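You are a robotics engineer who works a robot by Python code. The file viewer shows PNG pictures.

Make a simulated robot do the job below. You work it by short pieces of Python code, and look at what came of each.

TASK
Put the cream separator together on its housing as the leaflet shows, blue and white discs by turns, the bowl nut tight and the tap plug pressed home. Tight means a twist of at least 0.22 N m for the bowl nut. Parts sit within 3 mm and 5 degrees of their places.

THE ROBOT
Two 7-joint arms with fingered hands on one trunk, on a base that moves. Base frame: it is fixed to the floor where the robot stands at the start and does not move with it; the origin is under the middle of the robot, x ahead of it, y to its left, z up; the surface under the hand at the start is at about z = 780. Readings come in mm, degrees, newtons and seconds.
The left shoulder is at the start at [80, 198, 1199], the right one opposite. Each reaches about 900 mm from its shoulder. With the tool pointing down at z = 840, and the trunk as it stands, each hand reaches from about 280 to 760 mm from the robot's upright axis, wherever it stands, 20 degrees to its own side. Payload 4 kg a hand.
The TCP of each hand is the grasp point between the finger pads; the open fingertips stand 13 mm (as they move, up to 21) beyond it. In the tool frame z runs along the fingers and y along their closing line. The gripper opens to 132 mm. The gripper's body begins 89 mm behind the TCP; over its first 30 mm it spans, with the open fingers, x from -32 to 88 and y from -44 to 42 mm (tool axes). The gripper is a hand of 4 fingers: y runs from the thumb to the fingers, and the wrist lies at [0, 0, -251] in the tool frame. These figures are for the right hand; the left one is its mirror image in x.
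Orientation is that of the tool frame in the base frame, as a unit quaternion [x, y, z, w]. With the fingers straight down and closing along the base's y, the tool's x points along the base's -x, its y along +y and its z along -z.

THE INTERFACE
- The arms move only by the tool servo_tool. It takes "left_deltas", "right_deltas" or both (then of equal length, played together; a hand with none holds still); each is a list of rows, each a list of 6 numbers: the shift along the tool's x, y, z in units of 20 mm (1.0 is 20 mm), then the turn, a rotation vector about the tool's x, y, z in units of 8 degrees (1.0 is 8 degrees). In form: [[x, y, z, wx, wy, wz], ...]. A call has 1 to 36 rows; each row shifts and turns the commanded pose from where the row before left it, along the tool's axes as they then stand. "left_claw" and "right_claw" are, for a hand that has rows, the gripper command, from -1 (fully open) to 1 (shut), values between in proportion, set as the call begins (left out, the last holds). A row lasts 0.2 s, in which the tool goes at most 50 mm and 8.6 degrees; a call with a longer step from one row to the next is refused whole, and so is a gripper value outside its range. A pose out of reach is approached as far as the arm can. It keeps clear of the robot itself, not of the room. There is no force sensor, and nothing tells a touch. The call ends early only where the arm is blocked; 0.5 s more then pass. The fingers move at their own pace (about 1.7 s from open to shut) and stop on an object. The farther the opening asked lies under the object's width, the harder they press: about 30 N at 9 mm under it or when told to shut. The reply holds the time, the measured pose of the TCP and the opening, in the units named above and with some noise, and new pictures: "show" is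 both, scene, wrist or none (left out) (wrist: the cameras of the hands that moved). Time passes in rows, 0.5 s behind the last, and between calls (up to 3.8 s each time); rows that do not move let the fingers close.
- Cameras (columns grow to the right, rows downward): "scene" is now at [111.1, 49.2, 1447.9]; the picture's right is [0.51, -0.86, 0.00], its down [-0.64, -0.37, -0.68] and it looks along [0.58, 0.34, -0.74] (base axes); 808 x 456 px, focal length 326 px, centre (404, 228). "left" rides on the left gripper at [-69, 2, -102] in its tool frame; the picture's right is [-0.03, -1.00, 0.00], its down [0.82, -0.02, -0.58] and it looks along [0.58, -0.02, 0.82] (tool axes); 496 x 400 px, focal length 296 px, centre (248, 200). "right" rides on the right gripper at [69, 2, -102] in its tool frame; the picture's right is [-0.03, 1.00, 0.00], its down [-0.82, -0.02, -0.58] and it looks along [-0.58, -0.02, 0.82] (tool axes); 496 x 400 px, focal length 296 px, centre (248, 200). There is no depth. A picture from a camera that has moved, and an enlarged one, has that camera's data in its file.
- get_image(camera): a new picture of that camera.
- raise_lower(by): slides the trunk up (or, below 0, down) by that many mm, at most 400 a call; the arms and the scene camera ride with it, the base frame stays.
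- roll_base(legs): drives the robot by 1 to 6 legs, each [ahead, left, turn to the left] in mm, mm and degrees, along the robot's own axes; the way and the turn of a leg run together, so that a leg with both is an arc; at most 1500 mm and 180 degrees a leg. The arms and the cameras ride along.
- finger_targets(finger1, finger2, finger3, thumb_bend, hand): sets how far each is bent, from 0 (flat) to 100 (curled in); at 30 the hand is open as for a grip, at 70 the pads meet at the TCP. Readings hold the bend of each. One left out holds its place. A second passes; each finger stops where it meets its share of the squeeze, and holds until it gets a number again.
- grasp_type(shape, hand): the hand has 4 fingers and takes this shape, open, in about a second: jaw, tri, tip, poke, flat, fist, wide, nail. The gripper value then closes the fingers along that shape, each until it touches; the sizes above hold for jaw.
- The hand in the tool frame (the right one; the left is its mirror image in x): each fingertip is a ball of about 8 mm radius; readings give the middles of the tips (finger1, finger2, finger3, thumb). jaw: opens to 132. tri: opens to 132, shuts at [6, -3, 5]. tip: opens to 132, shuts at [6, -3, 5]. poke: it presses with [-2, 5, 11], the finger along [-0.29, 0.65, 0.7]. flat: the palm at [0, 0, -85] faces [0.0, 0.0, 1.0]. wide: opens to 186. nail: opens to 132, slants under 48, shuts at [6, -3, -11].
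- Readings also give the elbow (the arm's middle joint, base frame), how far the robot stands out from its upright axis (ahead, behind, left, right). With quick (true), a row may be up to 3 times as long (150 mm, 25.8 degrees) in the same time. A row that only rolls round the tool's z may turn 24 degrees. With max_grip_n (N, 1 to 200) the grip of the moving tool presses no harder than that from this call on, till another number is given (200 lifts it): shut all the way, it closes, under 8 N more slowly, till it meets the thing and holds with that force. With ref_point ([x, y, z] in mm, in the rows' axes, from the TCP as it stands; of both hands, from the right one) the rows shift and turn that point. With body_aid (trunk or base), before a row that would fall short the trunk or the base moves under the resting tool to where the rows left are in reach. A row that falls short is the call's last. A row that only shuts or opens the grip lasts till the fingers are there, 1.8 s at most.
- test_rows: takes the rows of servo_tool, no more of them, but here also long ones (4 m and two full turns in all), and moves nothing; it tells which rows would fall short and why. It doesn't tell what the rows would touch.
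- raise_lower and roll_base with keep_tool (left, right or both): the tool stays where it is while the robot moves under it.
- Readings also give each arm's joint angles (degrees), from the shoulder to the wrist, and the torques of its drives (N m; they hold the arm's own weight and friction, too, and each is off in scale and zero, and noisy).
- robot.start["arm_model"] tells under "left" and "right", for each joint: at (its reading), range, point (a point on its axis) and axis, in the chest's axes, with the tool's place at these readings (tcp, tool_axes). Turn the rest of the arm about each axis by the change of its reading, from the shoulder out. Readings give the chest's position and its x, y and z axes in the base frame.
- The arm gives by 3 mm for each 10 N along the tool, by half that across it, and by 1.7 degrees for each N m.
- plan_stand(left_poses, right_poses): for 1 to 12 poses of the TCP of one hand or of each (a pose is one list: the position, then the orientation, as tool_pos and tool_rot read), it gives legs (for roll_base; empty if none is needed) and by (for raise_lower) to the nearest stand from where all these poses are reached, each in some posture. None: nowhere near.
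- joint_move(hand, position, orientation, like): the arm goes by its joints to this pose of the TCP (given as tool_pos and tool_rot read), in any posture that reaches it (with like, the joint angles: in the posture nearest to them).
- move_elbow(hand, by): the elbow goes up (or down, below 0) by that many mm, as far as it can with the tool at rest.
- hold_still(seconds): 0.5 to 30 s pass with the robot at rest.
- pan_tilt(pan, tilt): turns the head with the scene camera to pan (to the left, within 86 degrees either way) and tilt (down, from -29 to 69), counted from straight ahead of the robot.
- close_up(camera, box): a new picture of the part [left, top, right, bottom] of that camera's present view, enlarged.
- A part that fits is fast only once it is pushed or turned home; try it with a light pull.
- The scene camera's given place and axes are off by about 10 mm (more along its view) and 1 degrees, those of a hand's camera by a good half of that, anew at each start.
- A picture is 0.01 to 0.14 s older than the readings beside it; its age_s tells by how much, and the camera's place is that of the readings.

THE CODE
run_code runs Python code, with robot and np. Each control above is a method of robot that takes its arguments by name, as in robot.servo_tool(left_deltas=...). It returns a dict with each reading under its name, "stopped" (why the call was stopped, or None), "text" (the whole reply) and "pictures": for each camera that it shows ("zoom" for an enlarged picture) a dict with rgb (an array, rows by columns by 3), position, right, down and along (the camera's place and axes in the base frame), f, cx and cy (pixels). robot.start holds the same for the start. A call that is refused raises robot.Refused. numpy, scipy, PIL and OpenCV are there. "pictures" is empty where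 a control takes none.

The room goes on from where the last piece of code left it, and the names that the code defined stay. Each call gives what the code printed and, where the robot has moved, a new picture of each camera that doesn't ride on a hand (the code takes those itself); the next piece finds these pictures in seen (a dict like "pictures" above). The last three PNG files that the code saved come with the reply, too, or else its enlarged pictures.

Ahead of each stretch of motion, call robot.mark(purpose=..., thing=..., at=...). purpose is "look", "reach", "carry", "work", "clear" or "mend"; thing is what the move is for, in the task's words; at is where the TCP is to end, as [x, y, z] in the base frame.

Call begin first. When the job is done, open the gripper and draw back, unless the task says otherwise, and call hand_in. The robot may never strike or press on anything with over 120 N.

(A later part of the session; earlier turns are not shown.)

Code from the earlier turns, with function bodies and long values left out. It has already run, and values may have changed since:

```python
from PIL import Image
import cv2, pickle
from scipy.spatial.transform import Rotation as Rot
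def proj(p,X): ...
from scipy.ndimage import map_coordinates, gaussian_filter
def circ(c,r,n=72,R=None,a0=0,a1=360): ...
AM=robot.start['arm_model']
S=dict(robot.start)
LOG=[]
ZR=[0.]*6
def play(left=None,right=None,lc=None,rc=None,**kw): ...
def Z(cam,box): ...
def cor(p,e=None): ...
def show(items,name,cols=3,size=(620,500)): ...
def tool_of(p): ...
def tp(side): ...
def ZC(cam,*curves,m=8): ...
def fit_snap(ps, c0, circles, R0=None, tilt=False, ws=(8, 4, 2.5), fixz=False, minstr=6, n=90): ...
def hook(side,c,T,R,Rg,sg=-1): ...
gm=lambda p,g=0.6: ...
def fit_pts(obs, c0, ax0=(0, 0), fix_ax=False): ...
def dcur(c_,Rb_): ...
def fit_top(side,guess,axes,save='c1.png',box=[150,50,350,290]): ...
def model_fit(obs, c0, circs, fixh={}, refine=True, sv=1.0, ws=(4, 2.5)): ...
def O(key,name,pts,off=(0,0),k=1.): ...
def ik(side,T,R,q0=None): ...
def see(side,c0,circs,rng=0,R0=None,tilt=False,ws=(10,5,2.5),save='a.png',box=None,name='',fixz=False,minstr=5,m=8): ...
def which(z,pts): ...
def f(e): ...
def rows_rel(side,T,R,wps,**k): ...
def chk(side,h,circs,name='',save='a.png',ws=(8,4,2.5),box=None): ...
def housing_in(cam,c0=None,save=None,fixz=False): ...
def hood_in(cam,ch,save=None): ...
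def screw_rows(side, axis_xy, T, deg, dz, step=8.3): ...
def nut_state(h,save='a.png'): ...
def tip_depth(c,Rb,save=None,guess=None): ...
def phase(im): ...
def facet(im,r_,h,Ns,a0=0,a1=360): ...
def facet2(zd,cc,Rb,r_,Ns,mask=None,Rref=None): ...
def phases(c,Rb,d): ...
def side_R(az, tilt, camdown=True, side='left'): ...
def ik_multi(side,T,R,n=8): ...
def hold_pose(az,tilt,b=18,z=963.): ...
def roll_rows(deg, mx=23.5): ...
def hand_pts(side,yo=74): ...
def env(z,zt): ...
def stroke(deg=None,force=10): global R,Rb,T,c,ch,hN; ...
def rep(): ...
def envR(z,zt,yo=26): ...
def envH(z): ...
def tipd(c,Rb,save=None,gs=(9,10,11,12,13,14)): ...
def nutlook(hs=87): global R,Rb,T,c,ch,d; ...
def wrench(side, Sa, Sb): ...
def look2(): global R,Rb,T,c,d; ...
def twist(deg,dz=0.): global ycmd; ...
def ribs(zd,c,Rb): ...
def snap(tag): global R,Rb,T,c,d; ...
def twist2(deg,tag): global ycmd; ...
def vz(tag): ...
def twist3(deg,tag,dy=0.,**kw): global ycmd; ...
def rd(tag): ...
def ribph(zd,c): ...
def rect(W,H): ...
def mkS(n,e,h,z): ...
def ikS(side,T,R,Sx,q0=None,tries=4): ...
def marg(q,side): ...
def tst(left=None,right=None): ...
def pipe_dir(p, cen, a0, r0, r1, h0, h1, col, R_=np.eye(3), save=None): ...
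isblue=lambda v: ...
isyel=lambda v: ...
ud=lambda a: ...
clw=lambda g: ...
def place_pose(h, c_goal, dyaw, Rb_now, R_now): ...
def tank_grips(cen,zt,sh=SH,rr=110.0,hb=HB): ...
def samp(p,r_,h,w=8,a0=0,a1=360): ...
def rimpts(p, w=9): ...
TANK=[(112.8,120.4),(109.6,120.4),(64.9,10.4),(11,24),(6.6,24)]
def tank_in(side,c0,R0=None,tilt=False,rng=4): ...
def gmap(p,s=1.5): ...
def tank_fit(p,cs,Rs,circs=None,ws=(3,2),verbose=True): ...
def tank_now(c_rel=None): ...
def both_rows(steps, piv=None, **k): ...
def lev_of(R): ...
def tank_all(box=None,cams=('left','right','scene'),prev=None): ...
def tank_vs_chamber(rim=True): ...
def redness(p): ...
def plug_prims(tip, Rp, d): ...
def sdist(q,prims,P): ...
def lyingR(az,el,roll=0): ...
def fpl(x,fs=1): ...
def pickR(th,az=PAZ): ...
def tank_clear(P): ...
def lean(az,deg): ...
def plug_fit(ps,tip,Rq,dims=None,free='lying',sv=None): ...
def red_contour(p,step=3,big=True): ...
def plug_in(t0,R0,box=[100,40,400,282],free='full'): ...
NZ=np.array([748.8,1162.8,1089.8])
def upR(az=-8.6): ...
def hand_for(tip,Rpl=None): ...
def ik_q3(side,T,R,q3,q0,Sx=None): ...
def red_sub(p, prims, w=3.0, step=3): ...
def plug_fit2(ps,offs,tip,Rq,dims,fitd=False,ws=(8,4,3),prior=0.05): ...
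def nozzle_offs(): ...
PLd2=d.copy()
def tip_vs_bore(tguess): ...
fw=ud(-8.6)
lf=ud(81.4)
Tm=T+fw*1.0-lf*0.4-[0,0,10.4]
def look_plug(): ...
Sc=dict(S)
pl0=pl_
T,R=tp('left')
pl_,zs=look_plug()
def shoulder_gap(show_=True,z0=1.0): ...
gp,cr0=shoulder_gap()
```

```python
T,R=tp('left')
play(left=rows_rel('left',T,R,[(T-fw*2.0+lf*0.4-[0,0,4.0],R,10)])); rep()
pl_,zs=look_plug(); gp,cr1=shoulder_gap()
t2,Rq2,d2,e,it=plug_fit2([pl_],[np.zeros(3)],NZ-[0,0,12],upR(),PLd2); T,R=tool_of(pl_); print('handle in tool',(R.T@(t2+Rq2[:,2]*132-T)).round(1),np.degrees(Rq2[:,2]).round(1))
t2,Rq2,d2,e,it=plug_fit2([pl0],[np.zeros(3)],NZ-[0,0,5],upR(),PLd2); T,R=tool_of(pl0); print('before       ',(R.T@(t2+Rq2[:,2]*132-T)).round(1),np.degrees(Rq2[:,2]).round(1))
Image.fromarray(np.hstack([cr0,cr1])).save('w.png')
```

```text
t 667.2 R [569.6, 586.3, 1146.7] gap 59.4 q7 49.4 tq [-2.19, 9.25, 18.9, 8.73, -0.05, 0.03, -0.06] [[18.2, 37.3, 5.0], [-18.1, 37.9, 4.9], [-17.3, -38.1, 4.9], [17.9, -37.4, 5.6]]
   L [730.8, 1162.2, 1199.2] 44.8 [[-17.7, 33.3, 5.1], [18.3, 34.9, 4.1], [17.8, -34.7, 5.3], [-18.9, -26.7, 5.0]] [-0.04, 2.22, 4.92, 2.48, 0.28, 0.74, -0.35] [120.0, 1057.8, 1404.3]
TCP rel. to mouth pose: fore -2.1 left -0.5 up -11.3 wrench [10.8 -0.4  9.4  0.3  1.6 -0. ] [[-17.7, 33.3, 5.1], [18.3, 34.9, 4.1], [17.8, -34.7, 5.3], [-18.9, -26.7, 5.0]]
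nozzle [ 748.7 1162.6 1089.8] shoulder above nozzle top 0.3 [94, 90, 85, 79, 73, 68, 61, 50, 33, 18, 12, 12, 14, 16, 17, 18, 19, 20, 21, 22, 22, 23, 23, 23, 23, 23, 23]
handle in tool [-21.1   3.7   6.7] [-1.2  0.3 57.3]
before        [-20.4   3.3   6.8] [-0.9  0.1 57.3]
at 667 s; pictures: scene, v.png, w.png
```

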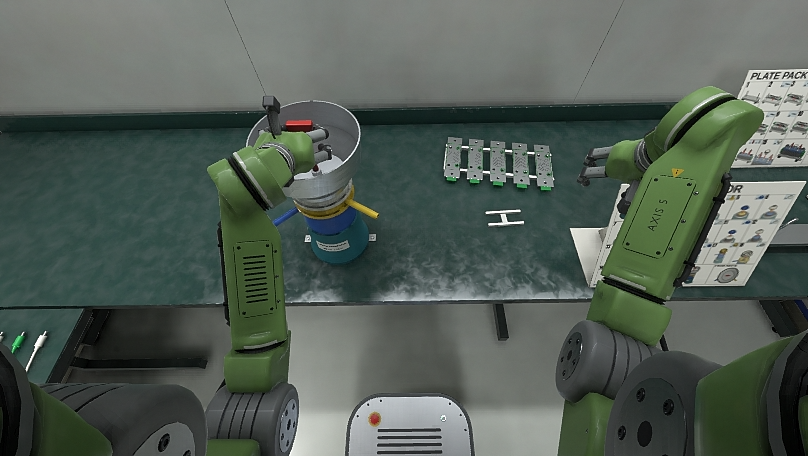

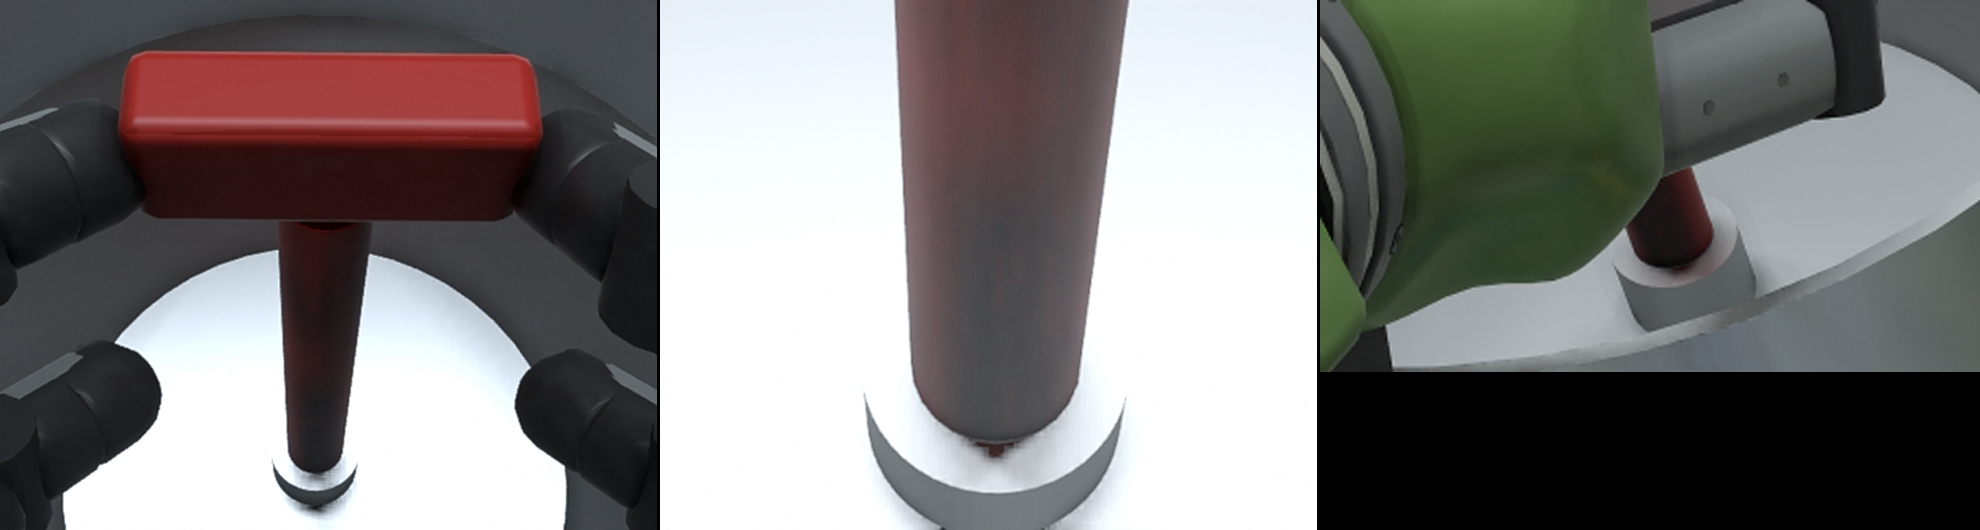

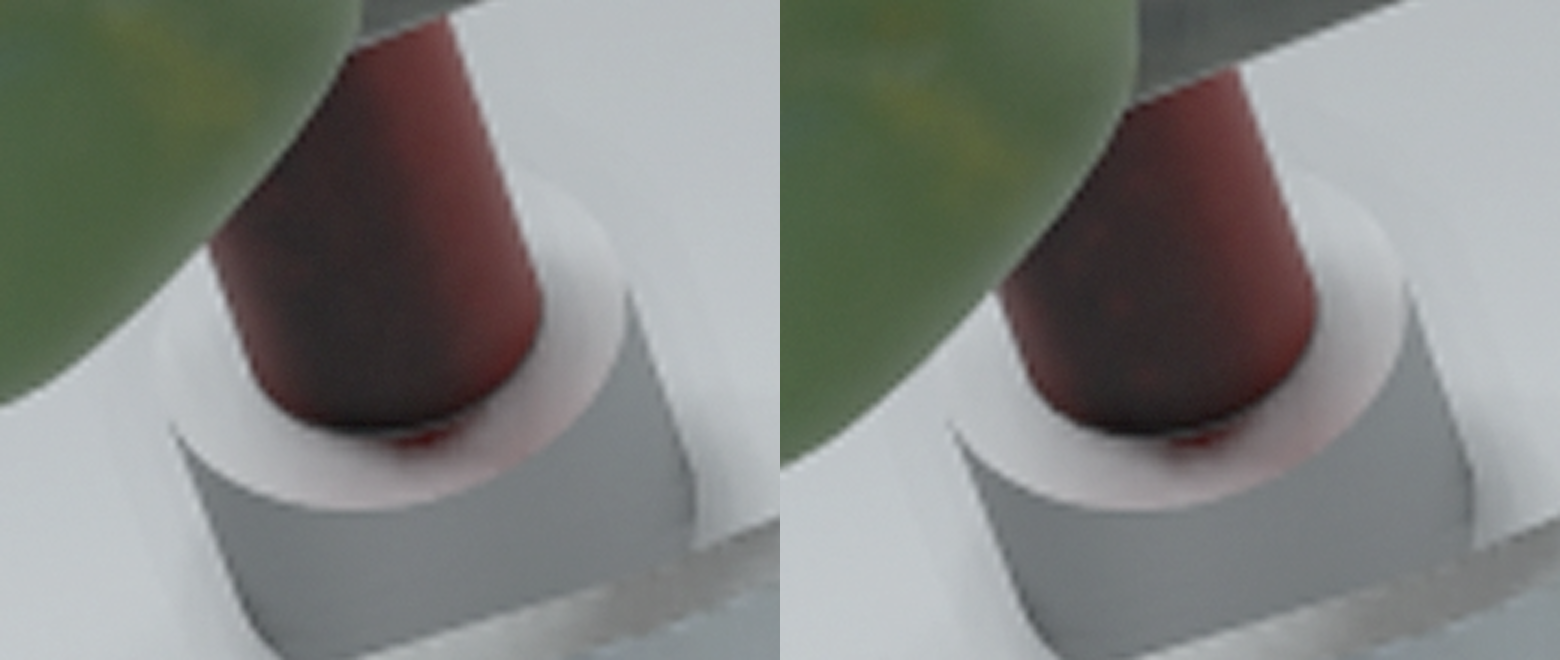

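```python
def fz_est(side,Sa,Sb,pt):
    q=np.array(Sb[side+'_joint angles']); m=AM[side]; P=np.array(m['point'],float); A=np.array(m['axis'],float); d=q-np.array(m['at'])
    Rr=np.eye(3); t_=np.zeros(3); J=[]; C=np.array(Sb['chest axes']).T; pc=C.T@(np.array(pt)-Sb['chest position'])
    for i in range(7):
        p=Rr@P[i]+t_; a=Rr@A[i]; a=a/np.linalg.norm(a); J.append(C@np.cross(a,(pc-p)/1000)); Q=Rot.from_rotvec(a*np.radians(d[i])).as_matrix(); Rr=Q@Rr; t_=Q@(t_-p)+p
    J=np.array(J); dt=np.array(Sb[side+'_joint torques'])-np.array(Sa[side+'_joint torques']); w=1/np.array([.7,.7,.6,.5,.2,.2,.1])
    return (-np.linalg.lstsq(J*w[:,None],dt*w,rcond=None)[0]).round(1),(-dt/np.where(np.abs(J[:,2])>0.08,J[:,2],np.nan)).round(1)
Hp=NZ+[0,0,120]; print(fz_est('left',Sc,S,Hp))
T,R=tp('left')
play(left=rows_rel('left',T,R,[(T+fw*4.0+lf*0.4-[0,0,5.0],R,12)])); rep()
print(fz_est('left',Sc,S,Hp))
pl_,zs=look_plug(); gp,cr2=shoulder_gap()
t2,Rq2,d2,e,it=plug_fit2([pl_],[np.zeros(3)],NZ-[0,0,12],upR(),PLd2); T,R=tool_of(pl_); print('handle in tool',(R.T@(t2+Rq2[:,2]*132-T)).round(1),np.degrees(Rq2[:,2]).round(1),(t2+Rq2[:,2]*132).round(1))
Image.fromarray(np.hstack([cr1,cr2])).save('w.png')
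```

```text
(array([ 6.8, -0.2,  6.3]), array([ nan, 13.8,  5.9,  5.8,  nan,  7.7,  nan]))
t 668.3 R [569.3, 584.6, 1146.3] gap 59.4 q7 49.4 tq [-1.88, 10.08, 17.75, 8.76, -0.09, -0.07, -0.07] [[18.2, 37.3, 5.0], [-18.1, 37.9, 4.9], [-17.3, -38.1, 4.9], [17.9, -37.4, 5.6]]
   L [732.3, 1161.6, 1198.1] 44.8 [[-17.7, 33.3, 5.1], [18.3, 34.9, 4.1], [17.8, -34.7, 5.3], [-18.9, -26.7, 5.0]] [-0.37, -0.64, 2.4, 0.25, 0.32, 1.16, -0.31] [117.6, 1057.7, 1405.0]
(array([ 4.4,  0.1, 10.6]), array([ nan, 19.2,  9.9, 10.2,  nan,  9.8,  nan]))
TCP rel. to mouth pose: fore -0.7 left -0.0 up -12.5 wrench [10.6  0.4 15.3  0.3  2.3 -0.2] [[-17.7, 33.3, 5.1], [18.3, 34.9, 4.1], [17.8, -34.7, 5.3], [-18.9, -26.7, 5.0]]
nozzle [ 748.8 1162.7 1089.8] shoulder above nozzle top 0.3 [95, 91, 86, 80, 74, 69, 62, 50, 33, 18, 11, 12, 14, 16, 17, 18, 20, 20, 21, 22, 22, 23, 23, 23, 23, 23, 23]
handle in tool [-21.5   3.8   6. ] [-1.5  0.4 57.3] [ 748.8 1162.8 1215.1]
at 668 s; pictures: scene, v.png, w.png
```

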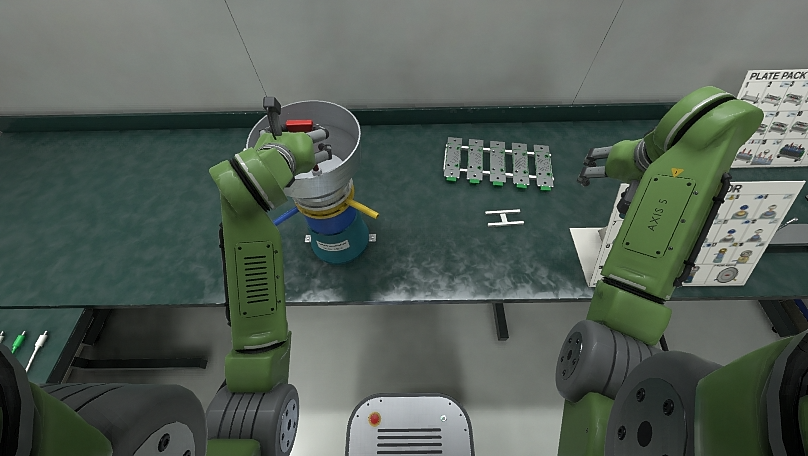

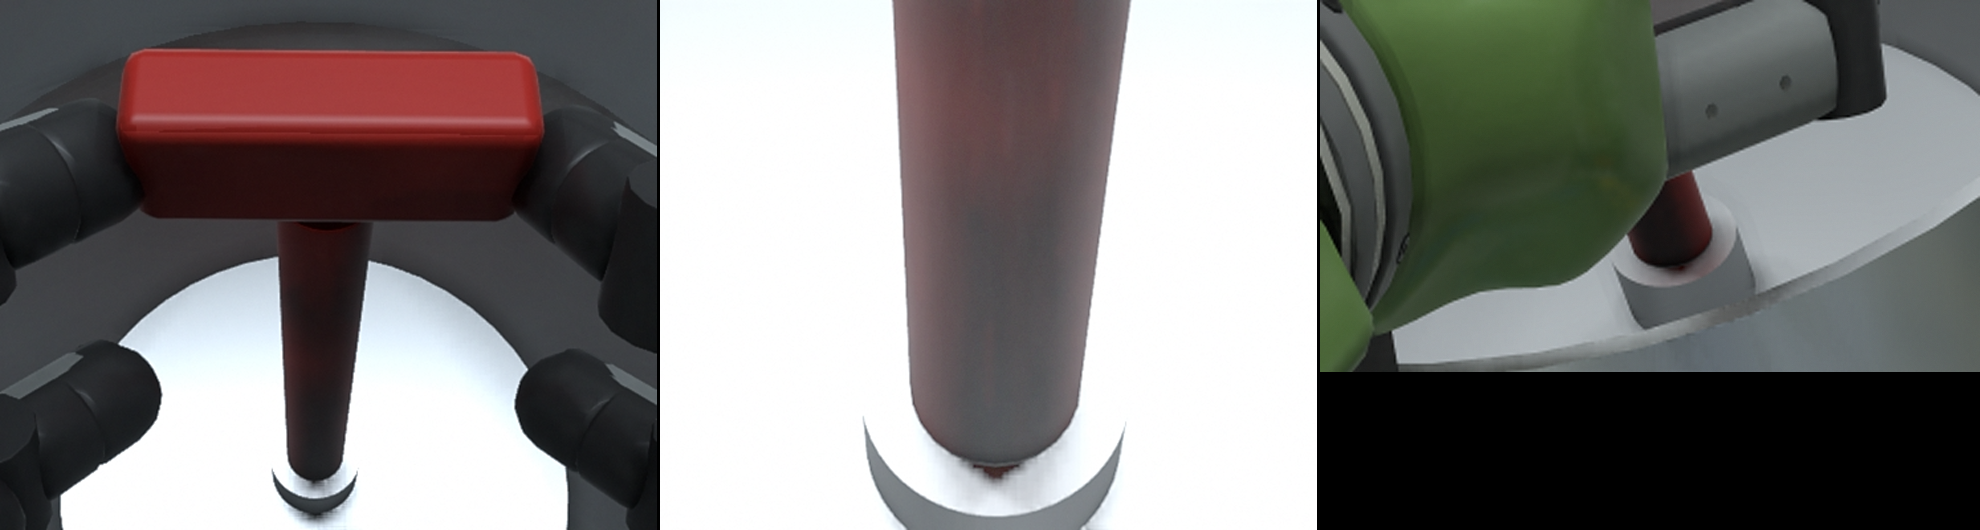

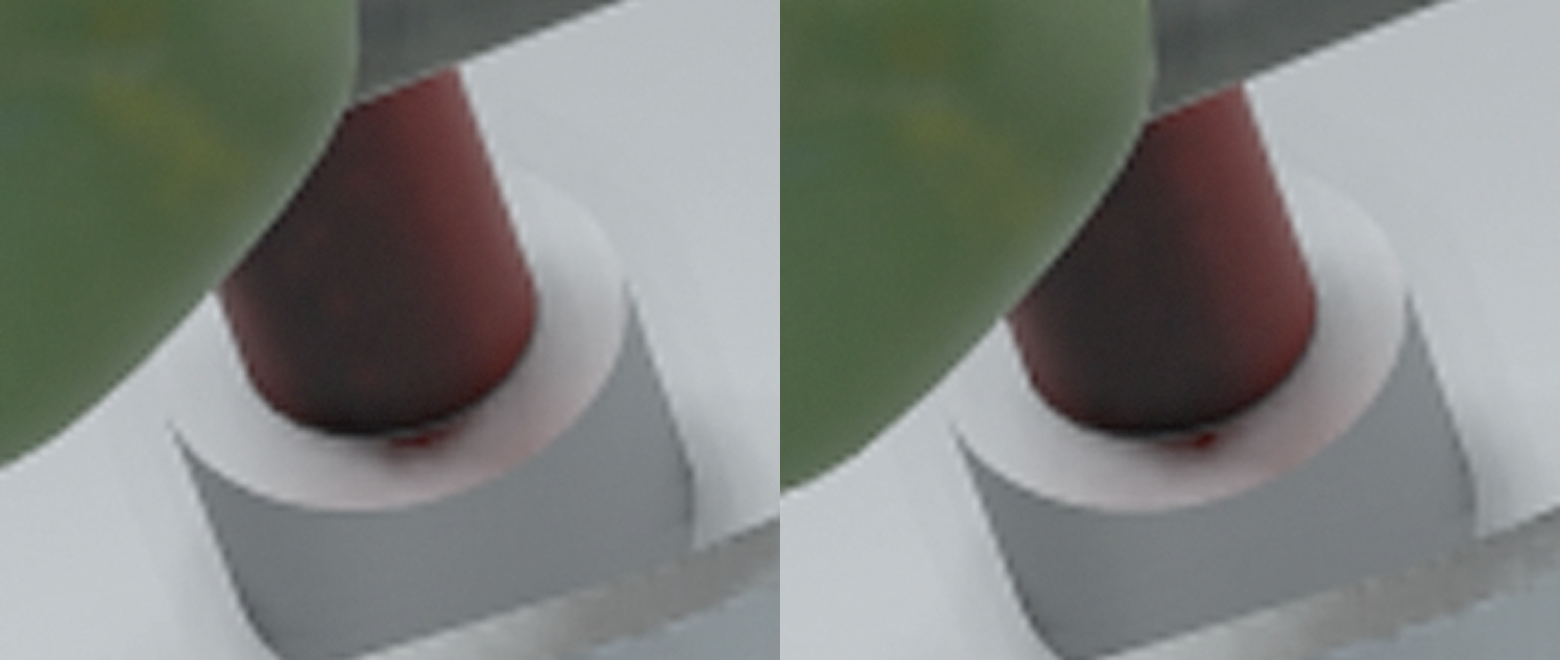

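```python
T,R=tp('left')
play(left=rows_rel('left',T,R,[(T-fw*5.0+[0,0,9.5+3.5],R,16)])); rep()
print(fz_est('left',Sc,S,Hp))
pl_,zs=look_plug(); gp,cr3=shoulder_gap()
t2,Rq2,d2,e,it=plug_fit2([pl_],[np.zeros(3)],NZ-[0,0,12],upR(),PLd2); T,R=tool_of(pl_); print('handle in tool',(R.T@(t2+Rq2[:,2]*132-T)).round(1),np.degrees(Rq2[:,2]).round(1),(t2+Rq2[:,2]*132).round(1))
Image.fromarray(np.hstack([cr2,cr3])).save('w.png')
```

```text
t 669.9 R [570.5, 585.8, 1147.2] gap 59.4 q7 49.3 tq [-1.85, 9.89, 18.99, 8.32, -0.03, 0.07, -0.15] [[18.2, 37.3, 5.0], [-18.1, 37.9, 4.9], [-17.3, -38.1, 4.9], [17.9, -37.4, 5.6]]
   L [730.6, 1162.3, 1200.4] 45.2 [[-17.7, 33.3, 5.1], [18.3, 34.9, 4.1], [17.8, -34.7, 5.3], [-18.7, -27.4, 5.5]] [0.35, 11.14, 10.23, 6.61, 0.04, -1.03, -0.46] [121.7, 1058.2, 1405.3]
(array([ 1.1,  0.4, -2.7]), array([ nan, -3. , -2.6, -2.6,  nan, -1.5,  nan]))
TCP rel. to mouth pose: fore -2.4 left 0.3 up -10.2 wrench [ 0.2  0.4 -3.4 -0.1 -0.3  0. ] [[-17.7, 33.3, 5.1], [18.3, 34.9, 4.1], [17.8, -34.7, 5.3], [-18.7, -27.4, 5.5]]
nozzle [ 748.5 1162.5 1089.8] shoulder above nozzle top 0.3 [95, 91, 85, 78, 73, 68, 61, 49, 32, 18, 11, 12, 14, 16, 17, 18, 20, 20, 21, 22, 22, 23, 23, 23, 23, 23, 23]
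handle in tool [-20.4   3.6   7. ] [-1.   0.3 57.3] [ 747.8 1163.2 1215.7]
at 670 s; pictures: scene, v.png, w.png
```

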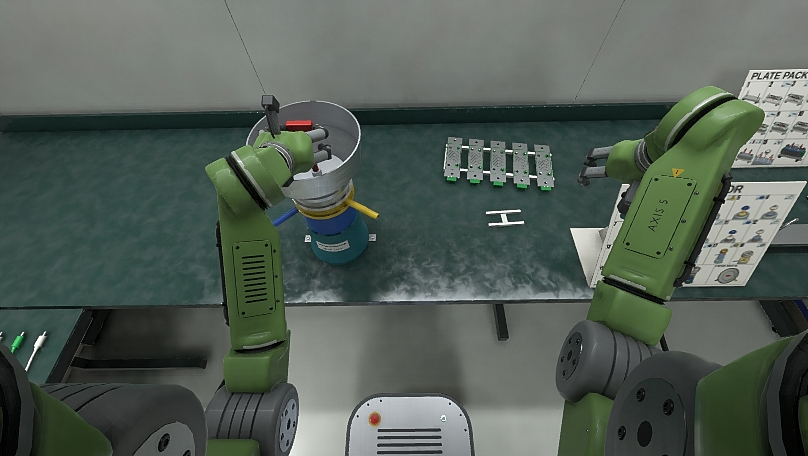

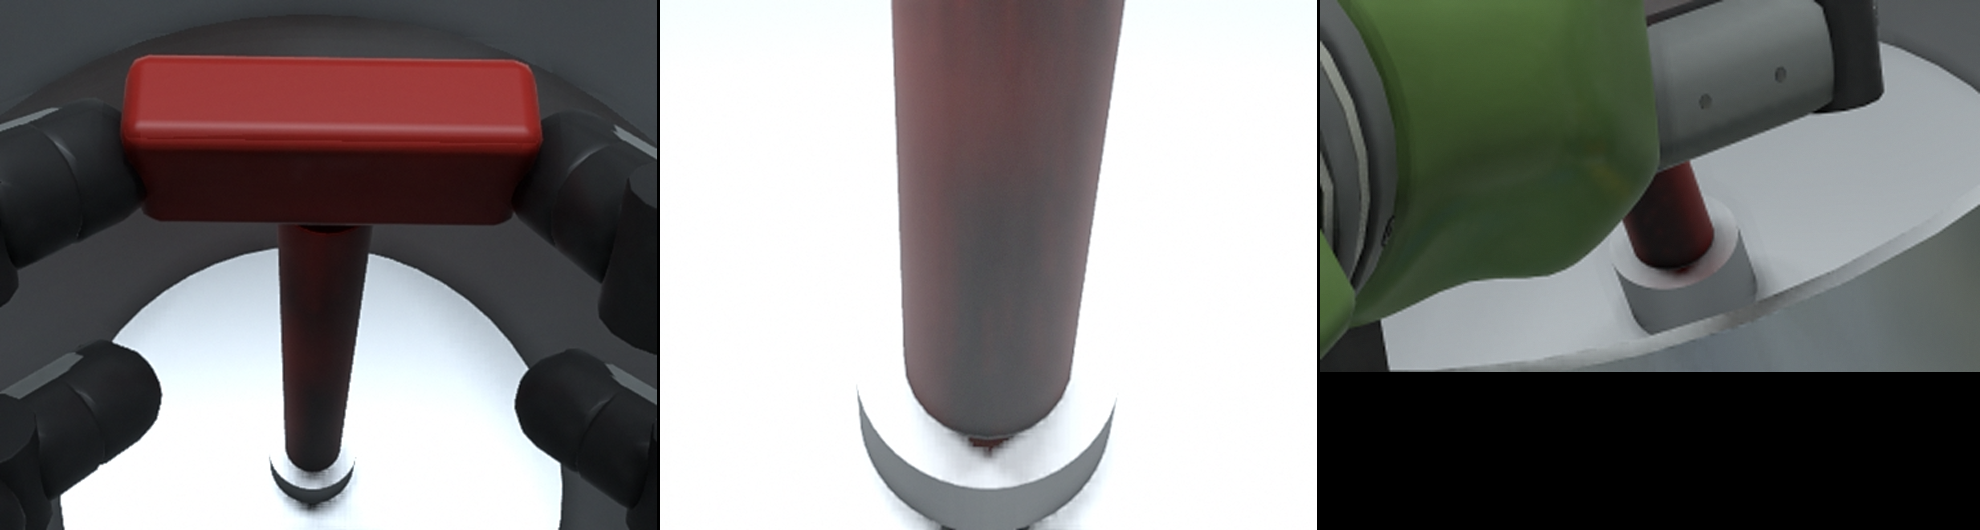

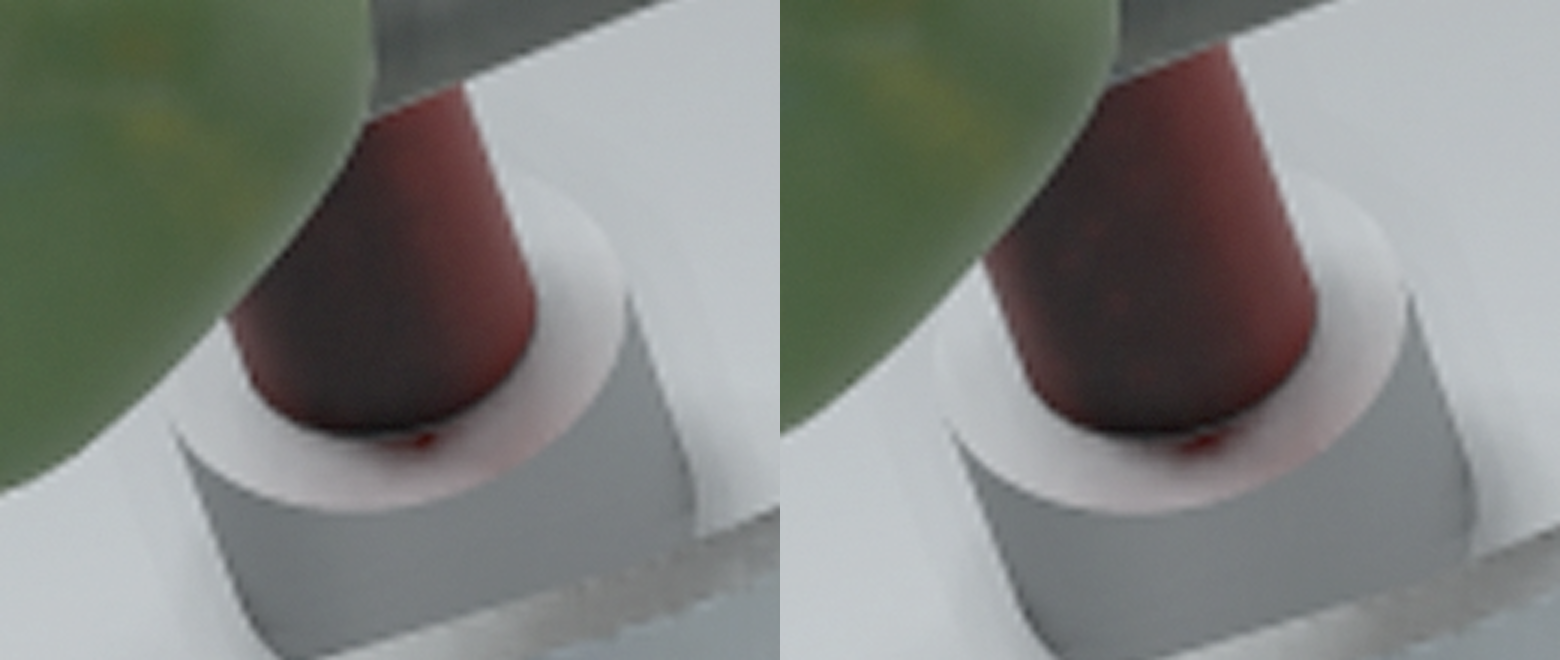

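```python
def tank_pose():
    zt=ZC('scene',circ([749,1163,1186],120),circ([749,1163,1020],100),m=3)
    c,R_,e,g=fit_snap(zt,np.array([748.7,1162.8,1065.8]),TANK[:3]+[(73.9,0,200-35,200+35)],tilt=True,ws=(3,2),minstr=4,n=140); print('tank',c.round(1),'tilt',np.degrees(R_[:2,2]).round(1),round(e,2)); return (zt,[x[1] for x in g],[])
it0=tank_pose()
T,R=tp('left')
play(left=rows_rel('left',T,R,[(T+fw*1.0+[0,0,2.5],R,8)])); rep()
print(fz_est('left',Sc,S,Hp))
pl_,zs=look_plug(); gp,cr4=shoulder_gap(); it1=tank_pose()
t2,Rq2,d2,e,it=plug_fit2([pl_],[np.zeros(3)],NZ-[0,0,12],upR(),PLd2); T,R=tool_of(pl_); print('handle in tool',(R.T@(t2+Rq2[:,2]*132-T)).round(1),np.degrees(Rq2[:,2]).round(1),(t2+Rq2[:,2]*132).round(1))
Image.fromarray(np.hstack([cr3,cr4])).save('w.png')
```

```text
tank [ 748.6 1162.6 1065.6] tilt [-0.1 -0.1] 0.13
t 671.7 R [569.8, 585.1, 1146.7] gap 59.4 q7 49.4 tq [-2.13, 11.49, 18.08, 7.26, 0.0, -0.09, -0.09] [[18.2, 37.3, 5.0], [-18.1, 37.9, 4.9], [-17.3, -38.1, 4.9], [17.9, -37.4, 5.6]]
   L [729.2, 1162.2, 1206.3] 45.2 [[-17.7, 33.3, 5.1], [18.3, 34.9, 4.1], [17.8, -34.7, 5.3], [-18.7, -27.4, 5.5]] [0.02, 9.04, 8.95, 5.36, -0.02, -0.69, -0.35] [119.0, 1056.5, 1405.7]
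(array([ 1.2,  0.1, -0.2]), array([ nan,  0.9, -0.6, -0.1,  nan,  0.3,  nan]))
TCP rel. to mouth pose: fore -3.1 left -0.3 up -5.6 wrench [ 1.5  1.3  0.  -0.1  0.1 -0.3] [[-17.7, 33.3, 5.1], [18.3, 34.9, 4.1], [17.8, -34.7, 5.3], [-18.7, -27.4, 5.5]]
nozzle [ 748.4 1162.5 1089.8] shoulder above nozzle top 0.3 [97, 93, 87, 81, 76, 71, 67, 54, 32, 14, 7, 7, 8, 9, 10, 11, 11, 12, 13, 14, 15, 15, 22, 39, 50, 42, 30]
tank [ 748.5 1162.5 1065.6] tilt [-0.1 -0.1] 0.1
handle in tool [-14.4   3.3  12.5] [-0.5 -0.1 57.3] [ 748.6 1162.3 1212.4]
at 672 s; pictures: scene, v.png, w.png
```

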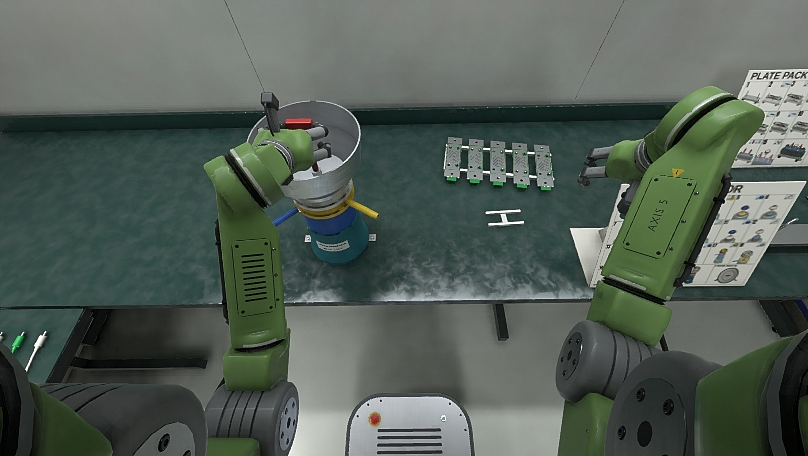

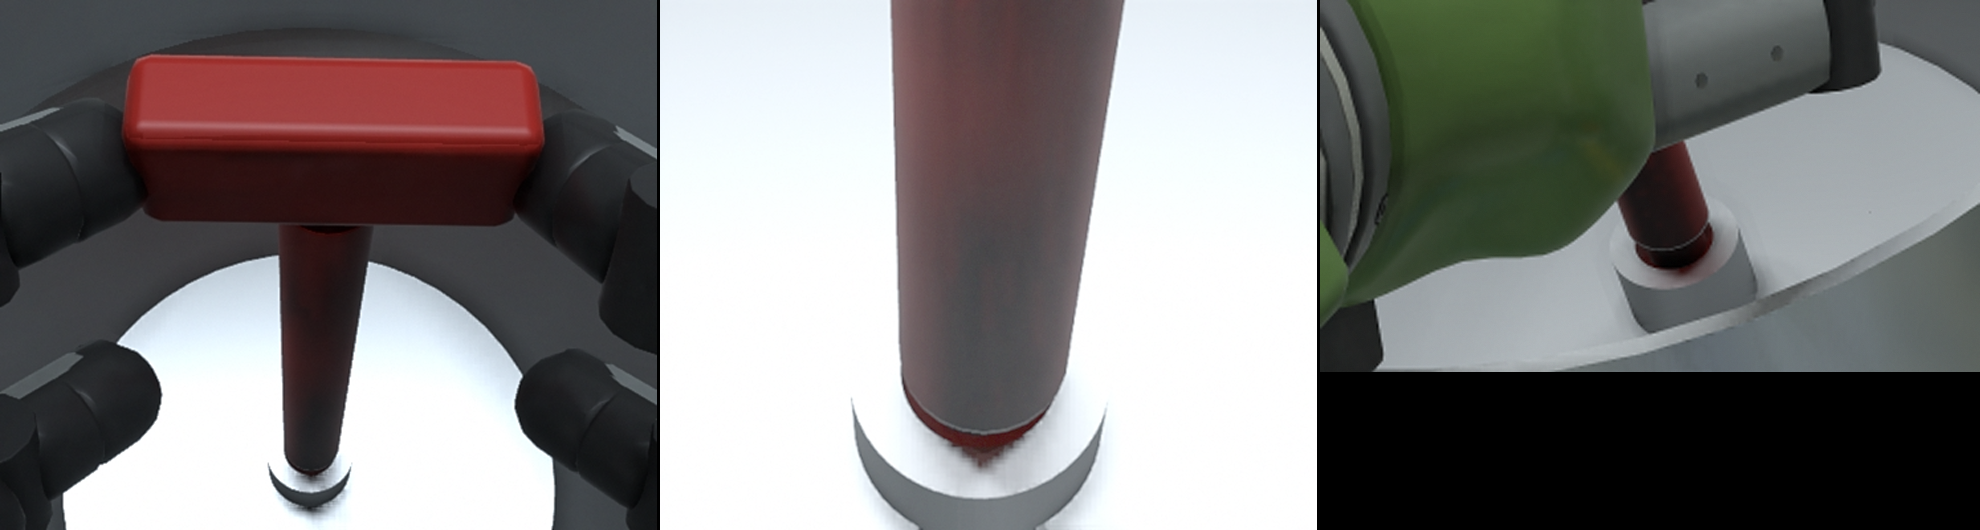

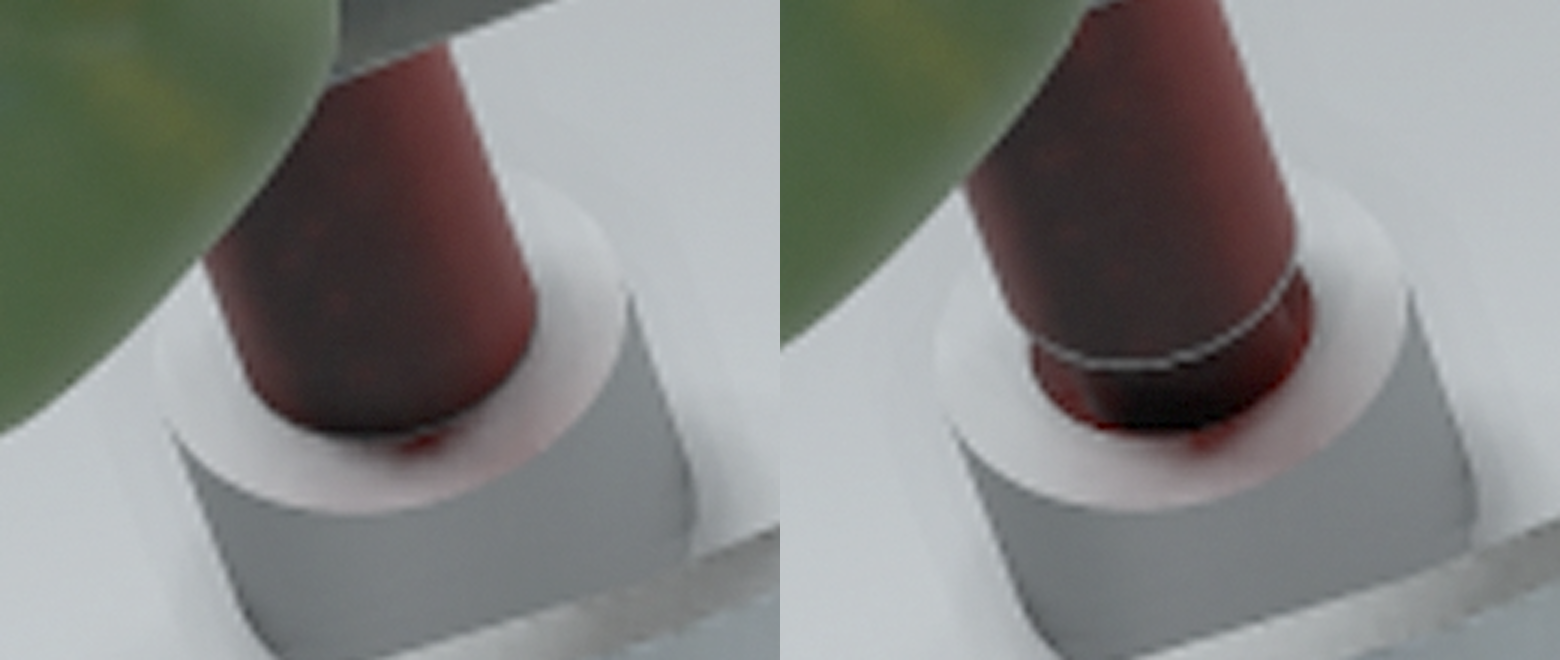

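```python
robot.mark(purpose='mend',thing='tap plug',at=[float(v) for v in Tm-[0,0,12]])
T,R=tp('left'); Sd=dict(S)
Tseat=Tm-[0,0,11.4]
play(left=rows_rel('left',T,R,[(Tseat,R,14),(Tseat+fw*7.0-[0,0,13.0],R,14)],blend=1)+[ZR]); rep()
print(fz_est('left',Sd,S,Hp))
pl_,zs=look_plug(); gp,cr5=shoulder_gap(); it1=tank_pose()
t2,Rq2,d2,e,it=plug_fit2([pl_],[np.zeros(3)],NZ-[0,0,7],upR(),PLd2); T,R=tool_of(pl_); print('handle in tool',(R.T@(t2+Rq2[:,2]*132-T)).round(1),np.degrees(Rq2[:,2]).round(1),(t2+Rq2[:,2]*132).round(1),'az',np.degrees(np.arctan2(Rq2[1,0],Rq2[0,0])).round(1))
Image.fromarray(np.hstack([cr2,cr5])).save('w.png')
```

```text
t 674.0 R [566.7, 585.4, 1147.7] gap 59.4 q7 49.4 tq [-1.85, 10.32, 17.99, 7.8, -0.01, 0.01, -0.14] [[18.2, 37.3, 5.0], [-18.1, 37.9, 4.9], [-17.3, -38.1, 4.9], [17.9, -37.4, 5.6]]
   L [734.9, 1161.5, 1199.0] 44.8 [[-17.7, 33.3, 5.1], [18.3, 34.9, 4.1], [17.8, -34.7, 5.3], [-18.6, -27.3, 4.5]] [0.42, -0.7, 1.32, -1.38, 0.12, 1.21, -0.29] [115.4, 1057.1, 1406.0]
(array([-1.7, -0.4, 13.3]), array([ nan, 18.3, 12.2, 13.6,  nan,  9.8,  nan]))
TCP rel. to mouth pose: fore 2.0 left -0.4 up -13.6 wrench [ 4.6 -0.3 17.   0.3  1.8 -0.1] [[-17.7, 33.3, 5.1], [18.3, 34.9, 4.1], [17.8, -34.7, 5.3], [-18.6, -27.3, 4.5]]
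nozzle [ 749.1 1162.2 1089.8] shoulder above nozzle top 0.3 [96, 93, 88, 82, 75, 69, 62, 52, 37, 20, 12, 12, 14, 15, 17, 18, 19, 20, 21, 21, 22, 22, 23, 23, 23, 23, 23]
tank [ 748.9 1162.2 1065.8] tilt [ 0.1 -0.1] 0.14
handle in tool [-21.5   3.6   5.6] [-0.9  0.3 57.3] [ 751.  1161.9 1214.4] az 81.4
at 674 s; pictures: scene, v.png, w.png
```

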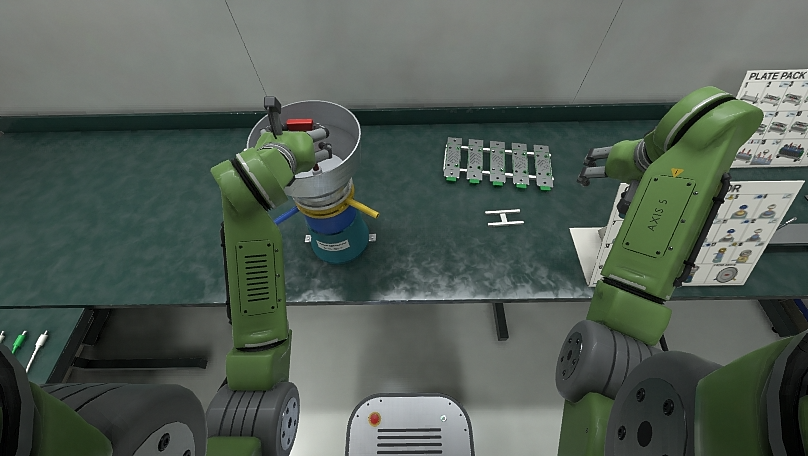

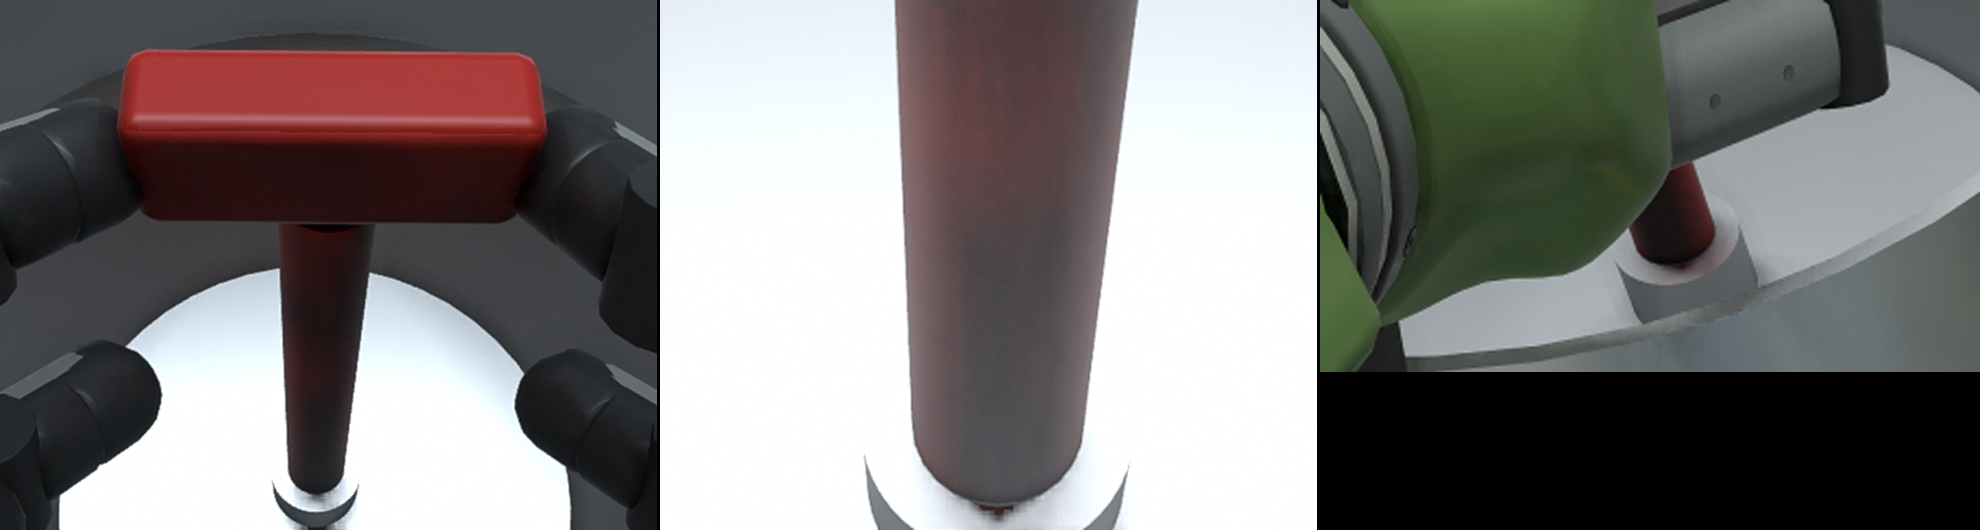

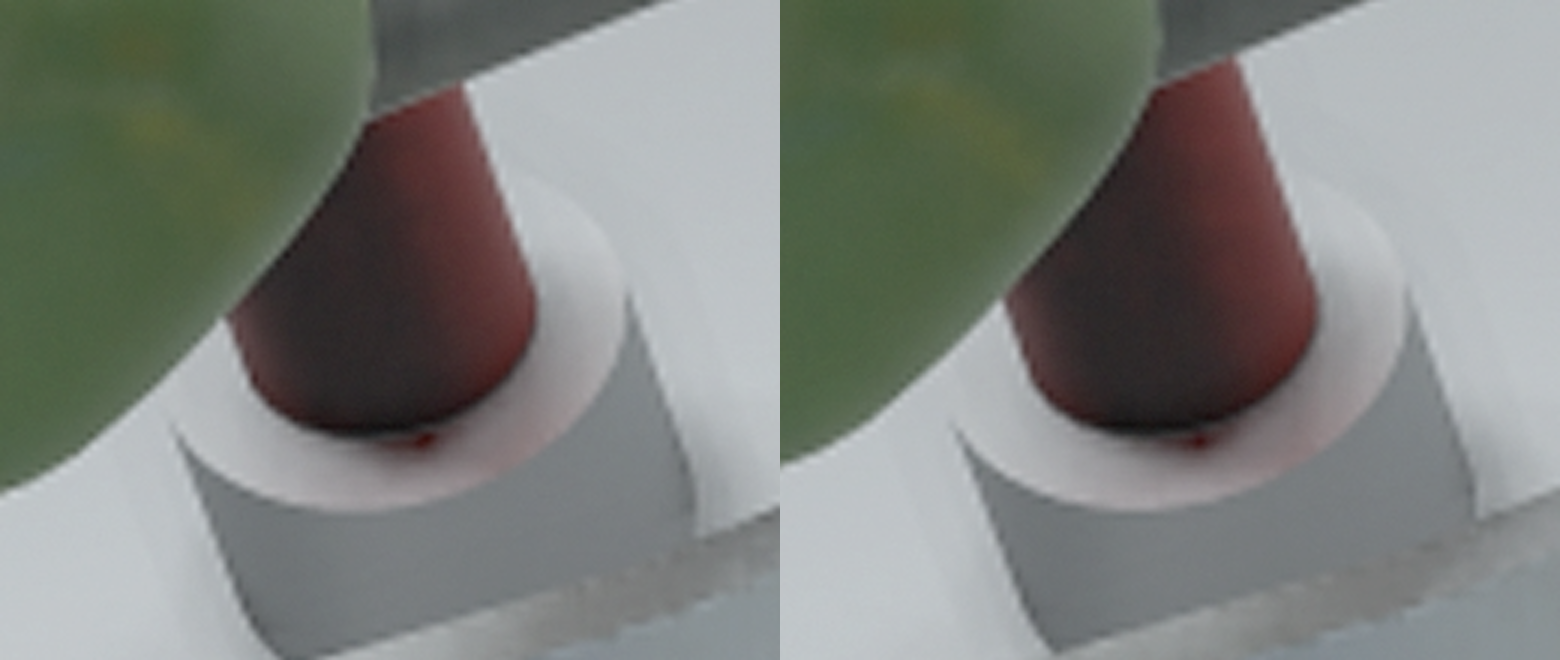

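```python
robot.mark(purpose='work',thing='tap plug',at=[float(v) for v in Tm-[0,0,13]])
T,R=tp('left')
play(left=rows_rel('left',T,R,[(T+fw*1.0-[0,0,6.0],R,12)])); rep()
print(fz_est('left',Sd,S,Hp))
pl_,zs=look_plug(); gp,cr6=shoulder_gap(); it1=tank_pose()
t2,Rq2,d2,e,it=plug_fit2([pl_],[np.zeros(3)],NZ-[0,0,7],upR(),PLd2); T,R=tool_of(pl_); print('handle in tool',(R.T@(t2+Rq2[:,2]*132-T)).round(1),np.degrees(Rq2[:,2]).round(1),(t2+Rq2[:,2]*132).round(1),'az',np.degrees(np.arctan2(Rq2[1,0],Rq2[0,0])).round(1))
Image.fromarray(np.hstack([cr5,cr6])).save('w.png')
print([(l_['t'],fz_est('left',Sc,l_,Hp)[0].tolist()) for l_ in LOG[-8:]])
```

```text
t 675.4 R [565.8, 585.4, 1148.8] gap 59.4 q7 49.4 tq [-2.06, 10.41, 18.24, 8.14, -0.07, -0.03, -0.11] [[18.2, 37.3, 5.0], [-18.1, 37.9, 4.9], [-17.3, -38.1, 4.9], [17.9, -37.4, 5.6]]
   L [734.0, 1161.4, 1196.3] 44.8 [[-17.7, 33.3, 5.1], [18.3, 34.9, 4.1], [17.8, -34.7, 5.3], [-19.4, -25.8, 4.3]] [0.88, -5.3, -1.03, -4.0, 0.17, 2.18, -0.38] [114.1, 1058.3, 1406.1]
(array([ 0.8, -1.1, 18.1]), array([ nan, 26.8, 15.9, 18.8,  nan, 14.7,  nan]))
TCP rel. to mouth pose: fore 1.9 left -2.2 up -15.1 wrench [ 8.5 -2.3 22.9  0.5  2.3  0.3] [[-17.7, 33.3, 5.1], [18.3, 34.9, 4.1], [17.8, -34.7, 5.3], [-19.4, -25.8, 4.3]]
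nozzle [ 748.9 1162.2 1089.8] shoulder above nozzle top 0.3 [97, 93, 89, 83, 76, 70, 63, 53, 36, 20, 12, 12, 14, 15, 16, 18, 19, 20, 21, 22, 22, 22, 23, 23, 23, 23, 24]
tank [ 748.9 1162.3 1065.7] tilt [ 0.  -0.1] 0.13
handle in tool [-22.5   4.    4.6] [-1.1  0.4 57.3] [ 750.1 1160.7 1214.5] az 81.4
[(665.0, [-0.0, -0.0, -0.0]), (666.2, [2.0, -0.0, 1.2]), (667.2, [6.8, -0.2, 6.3]), (668.3, [4.4, 0.1, 10.6]), (669.9, [1.1, 0.4, -2.7]), (671.7, [1.2, 0.1, -0.2]), (674.0, [-0.4, -0.3, 13.1]), (675.4, [2.1, -0.9, 17.9])]
at 675 s; pictures: scene, v.png, w.png
```

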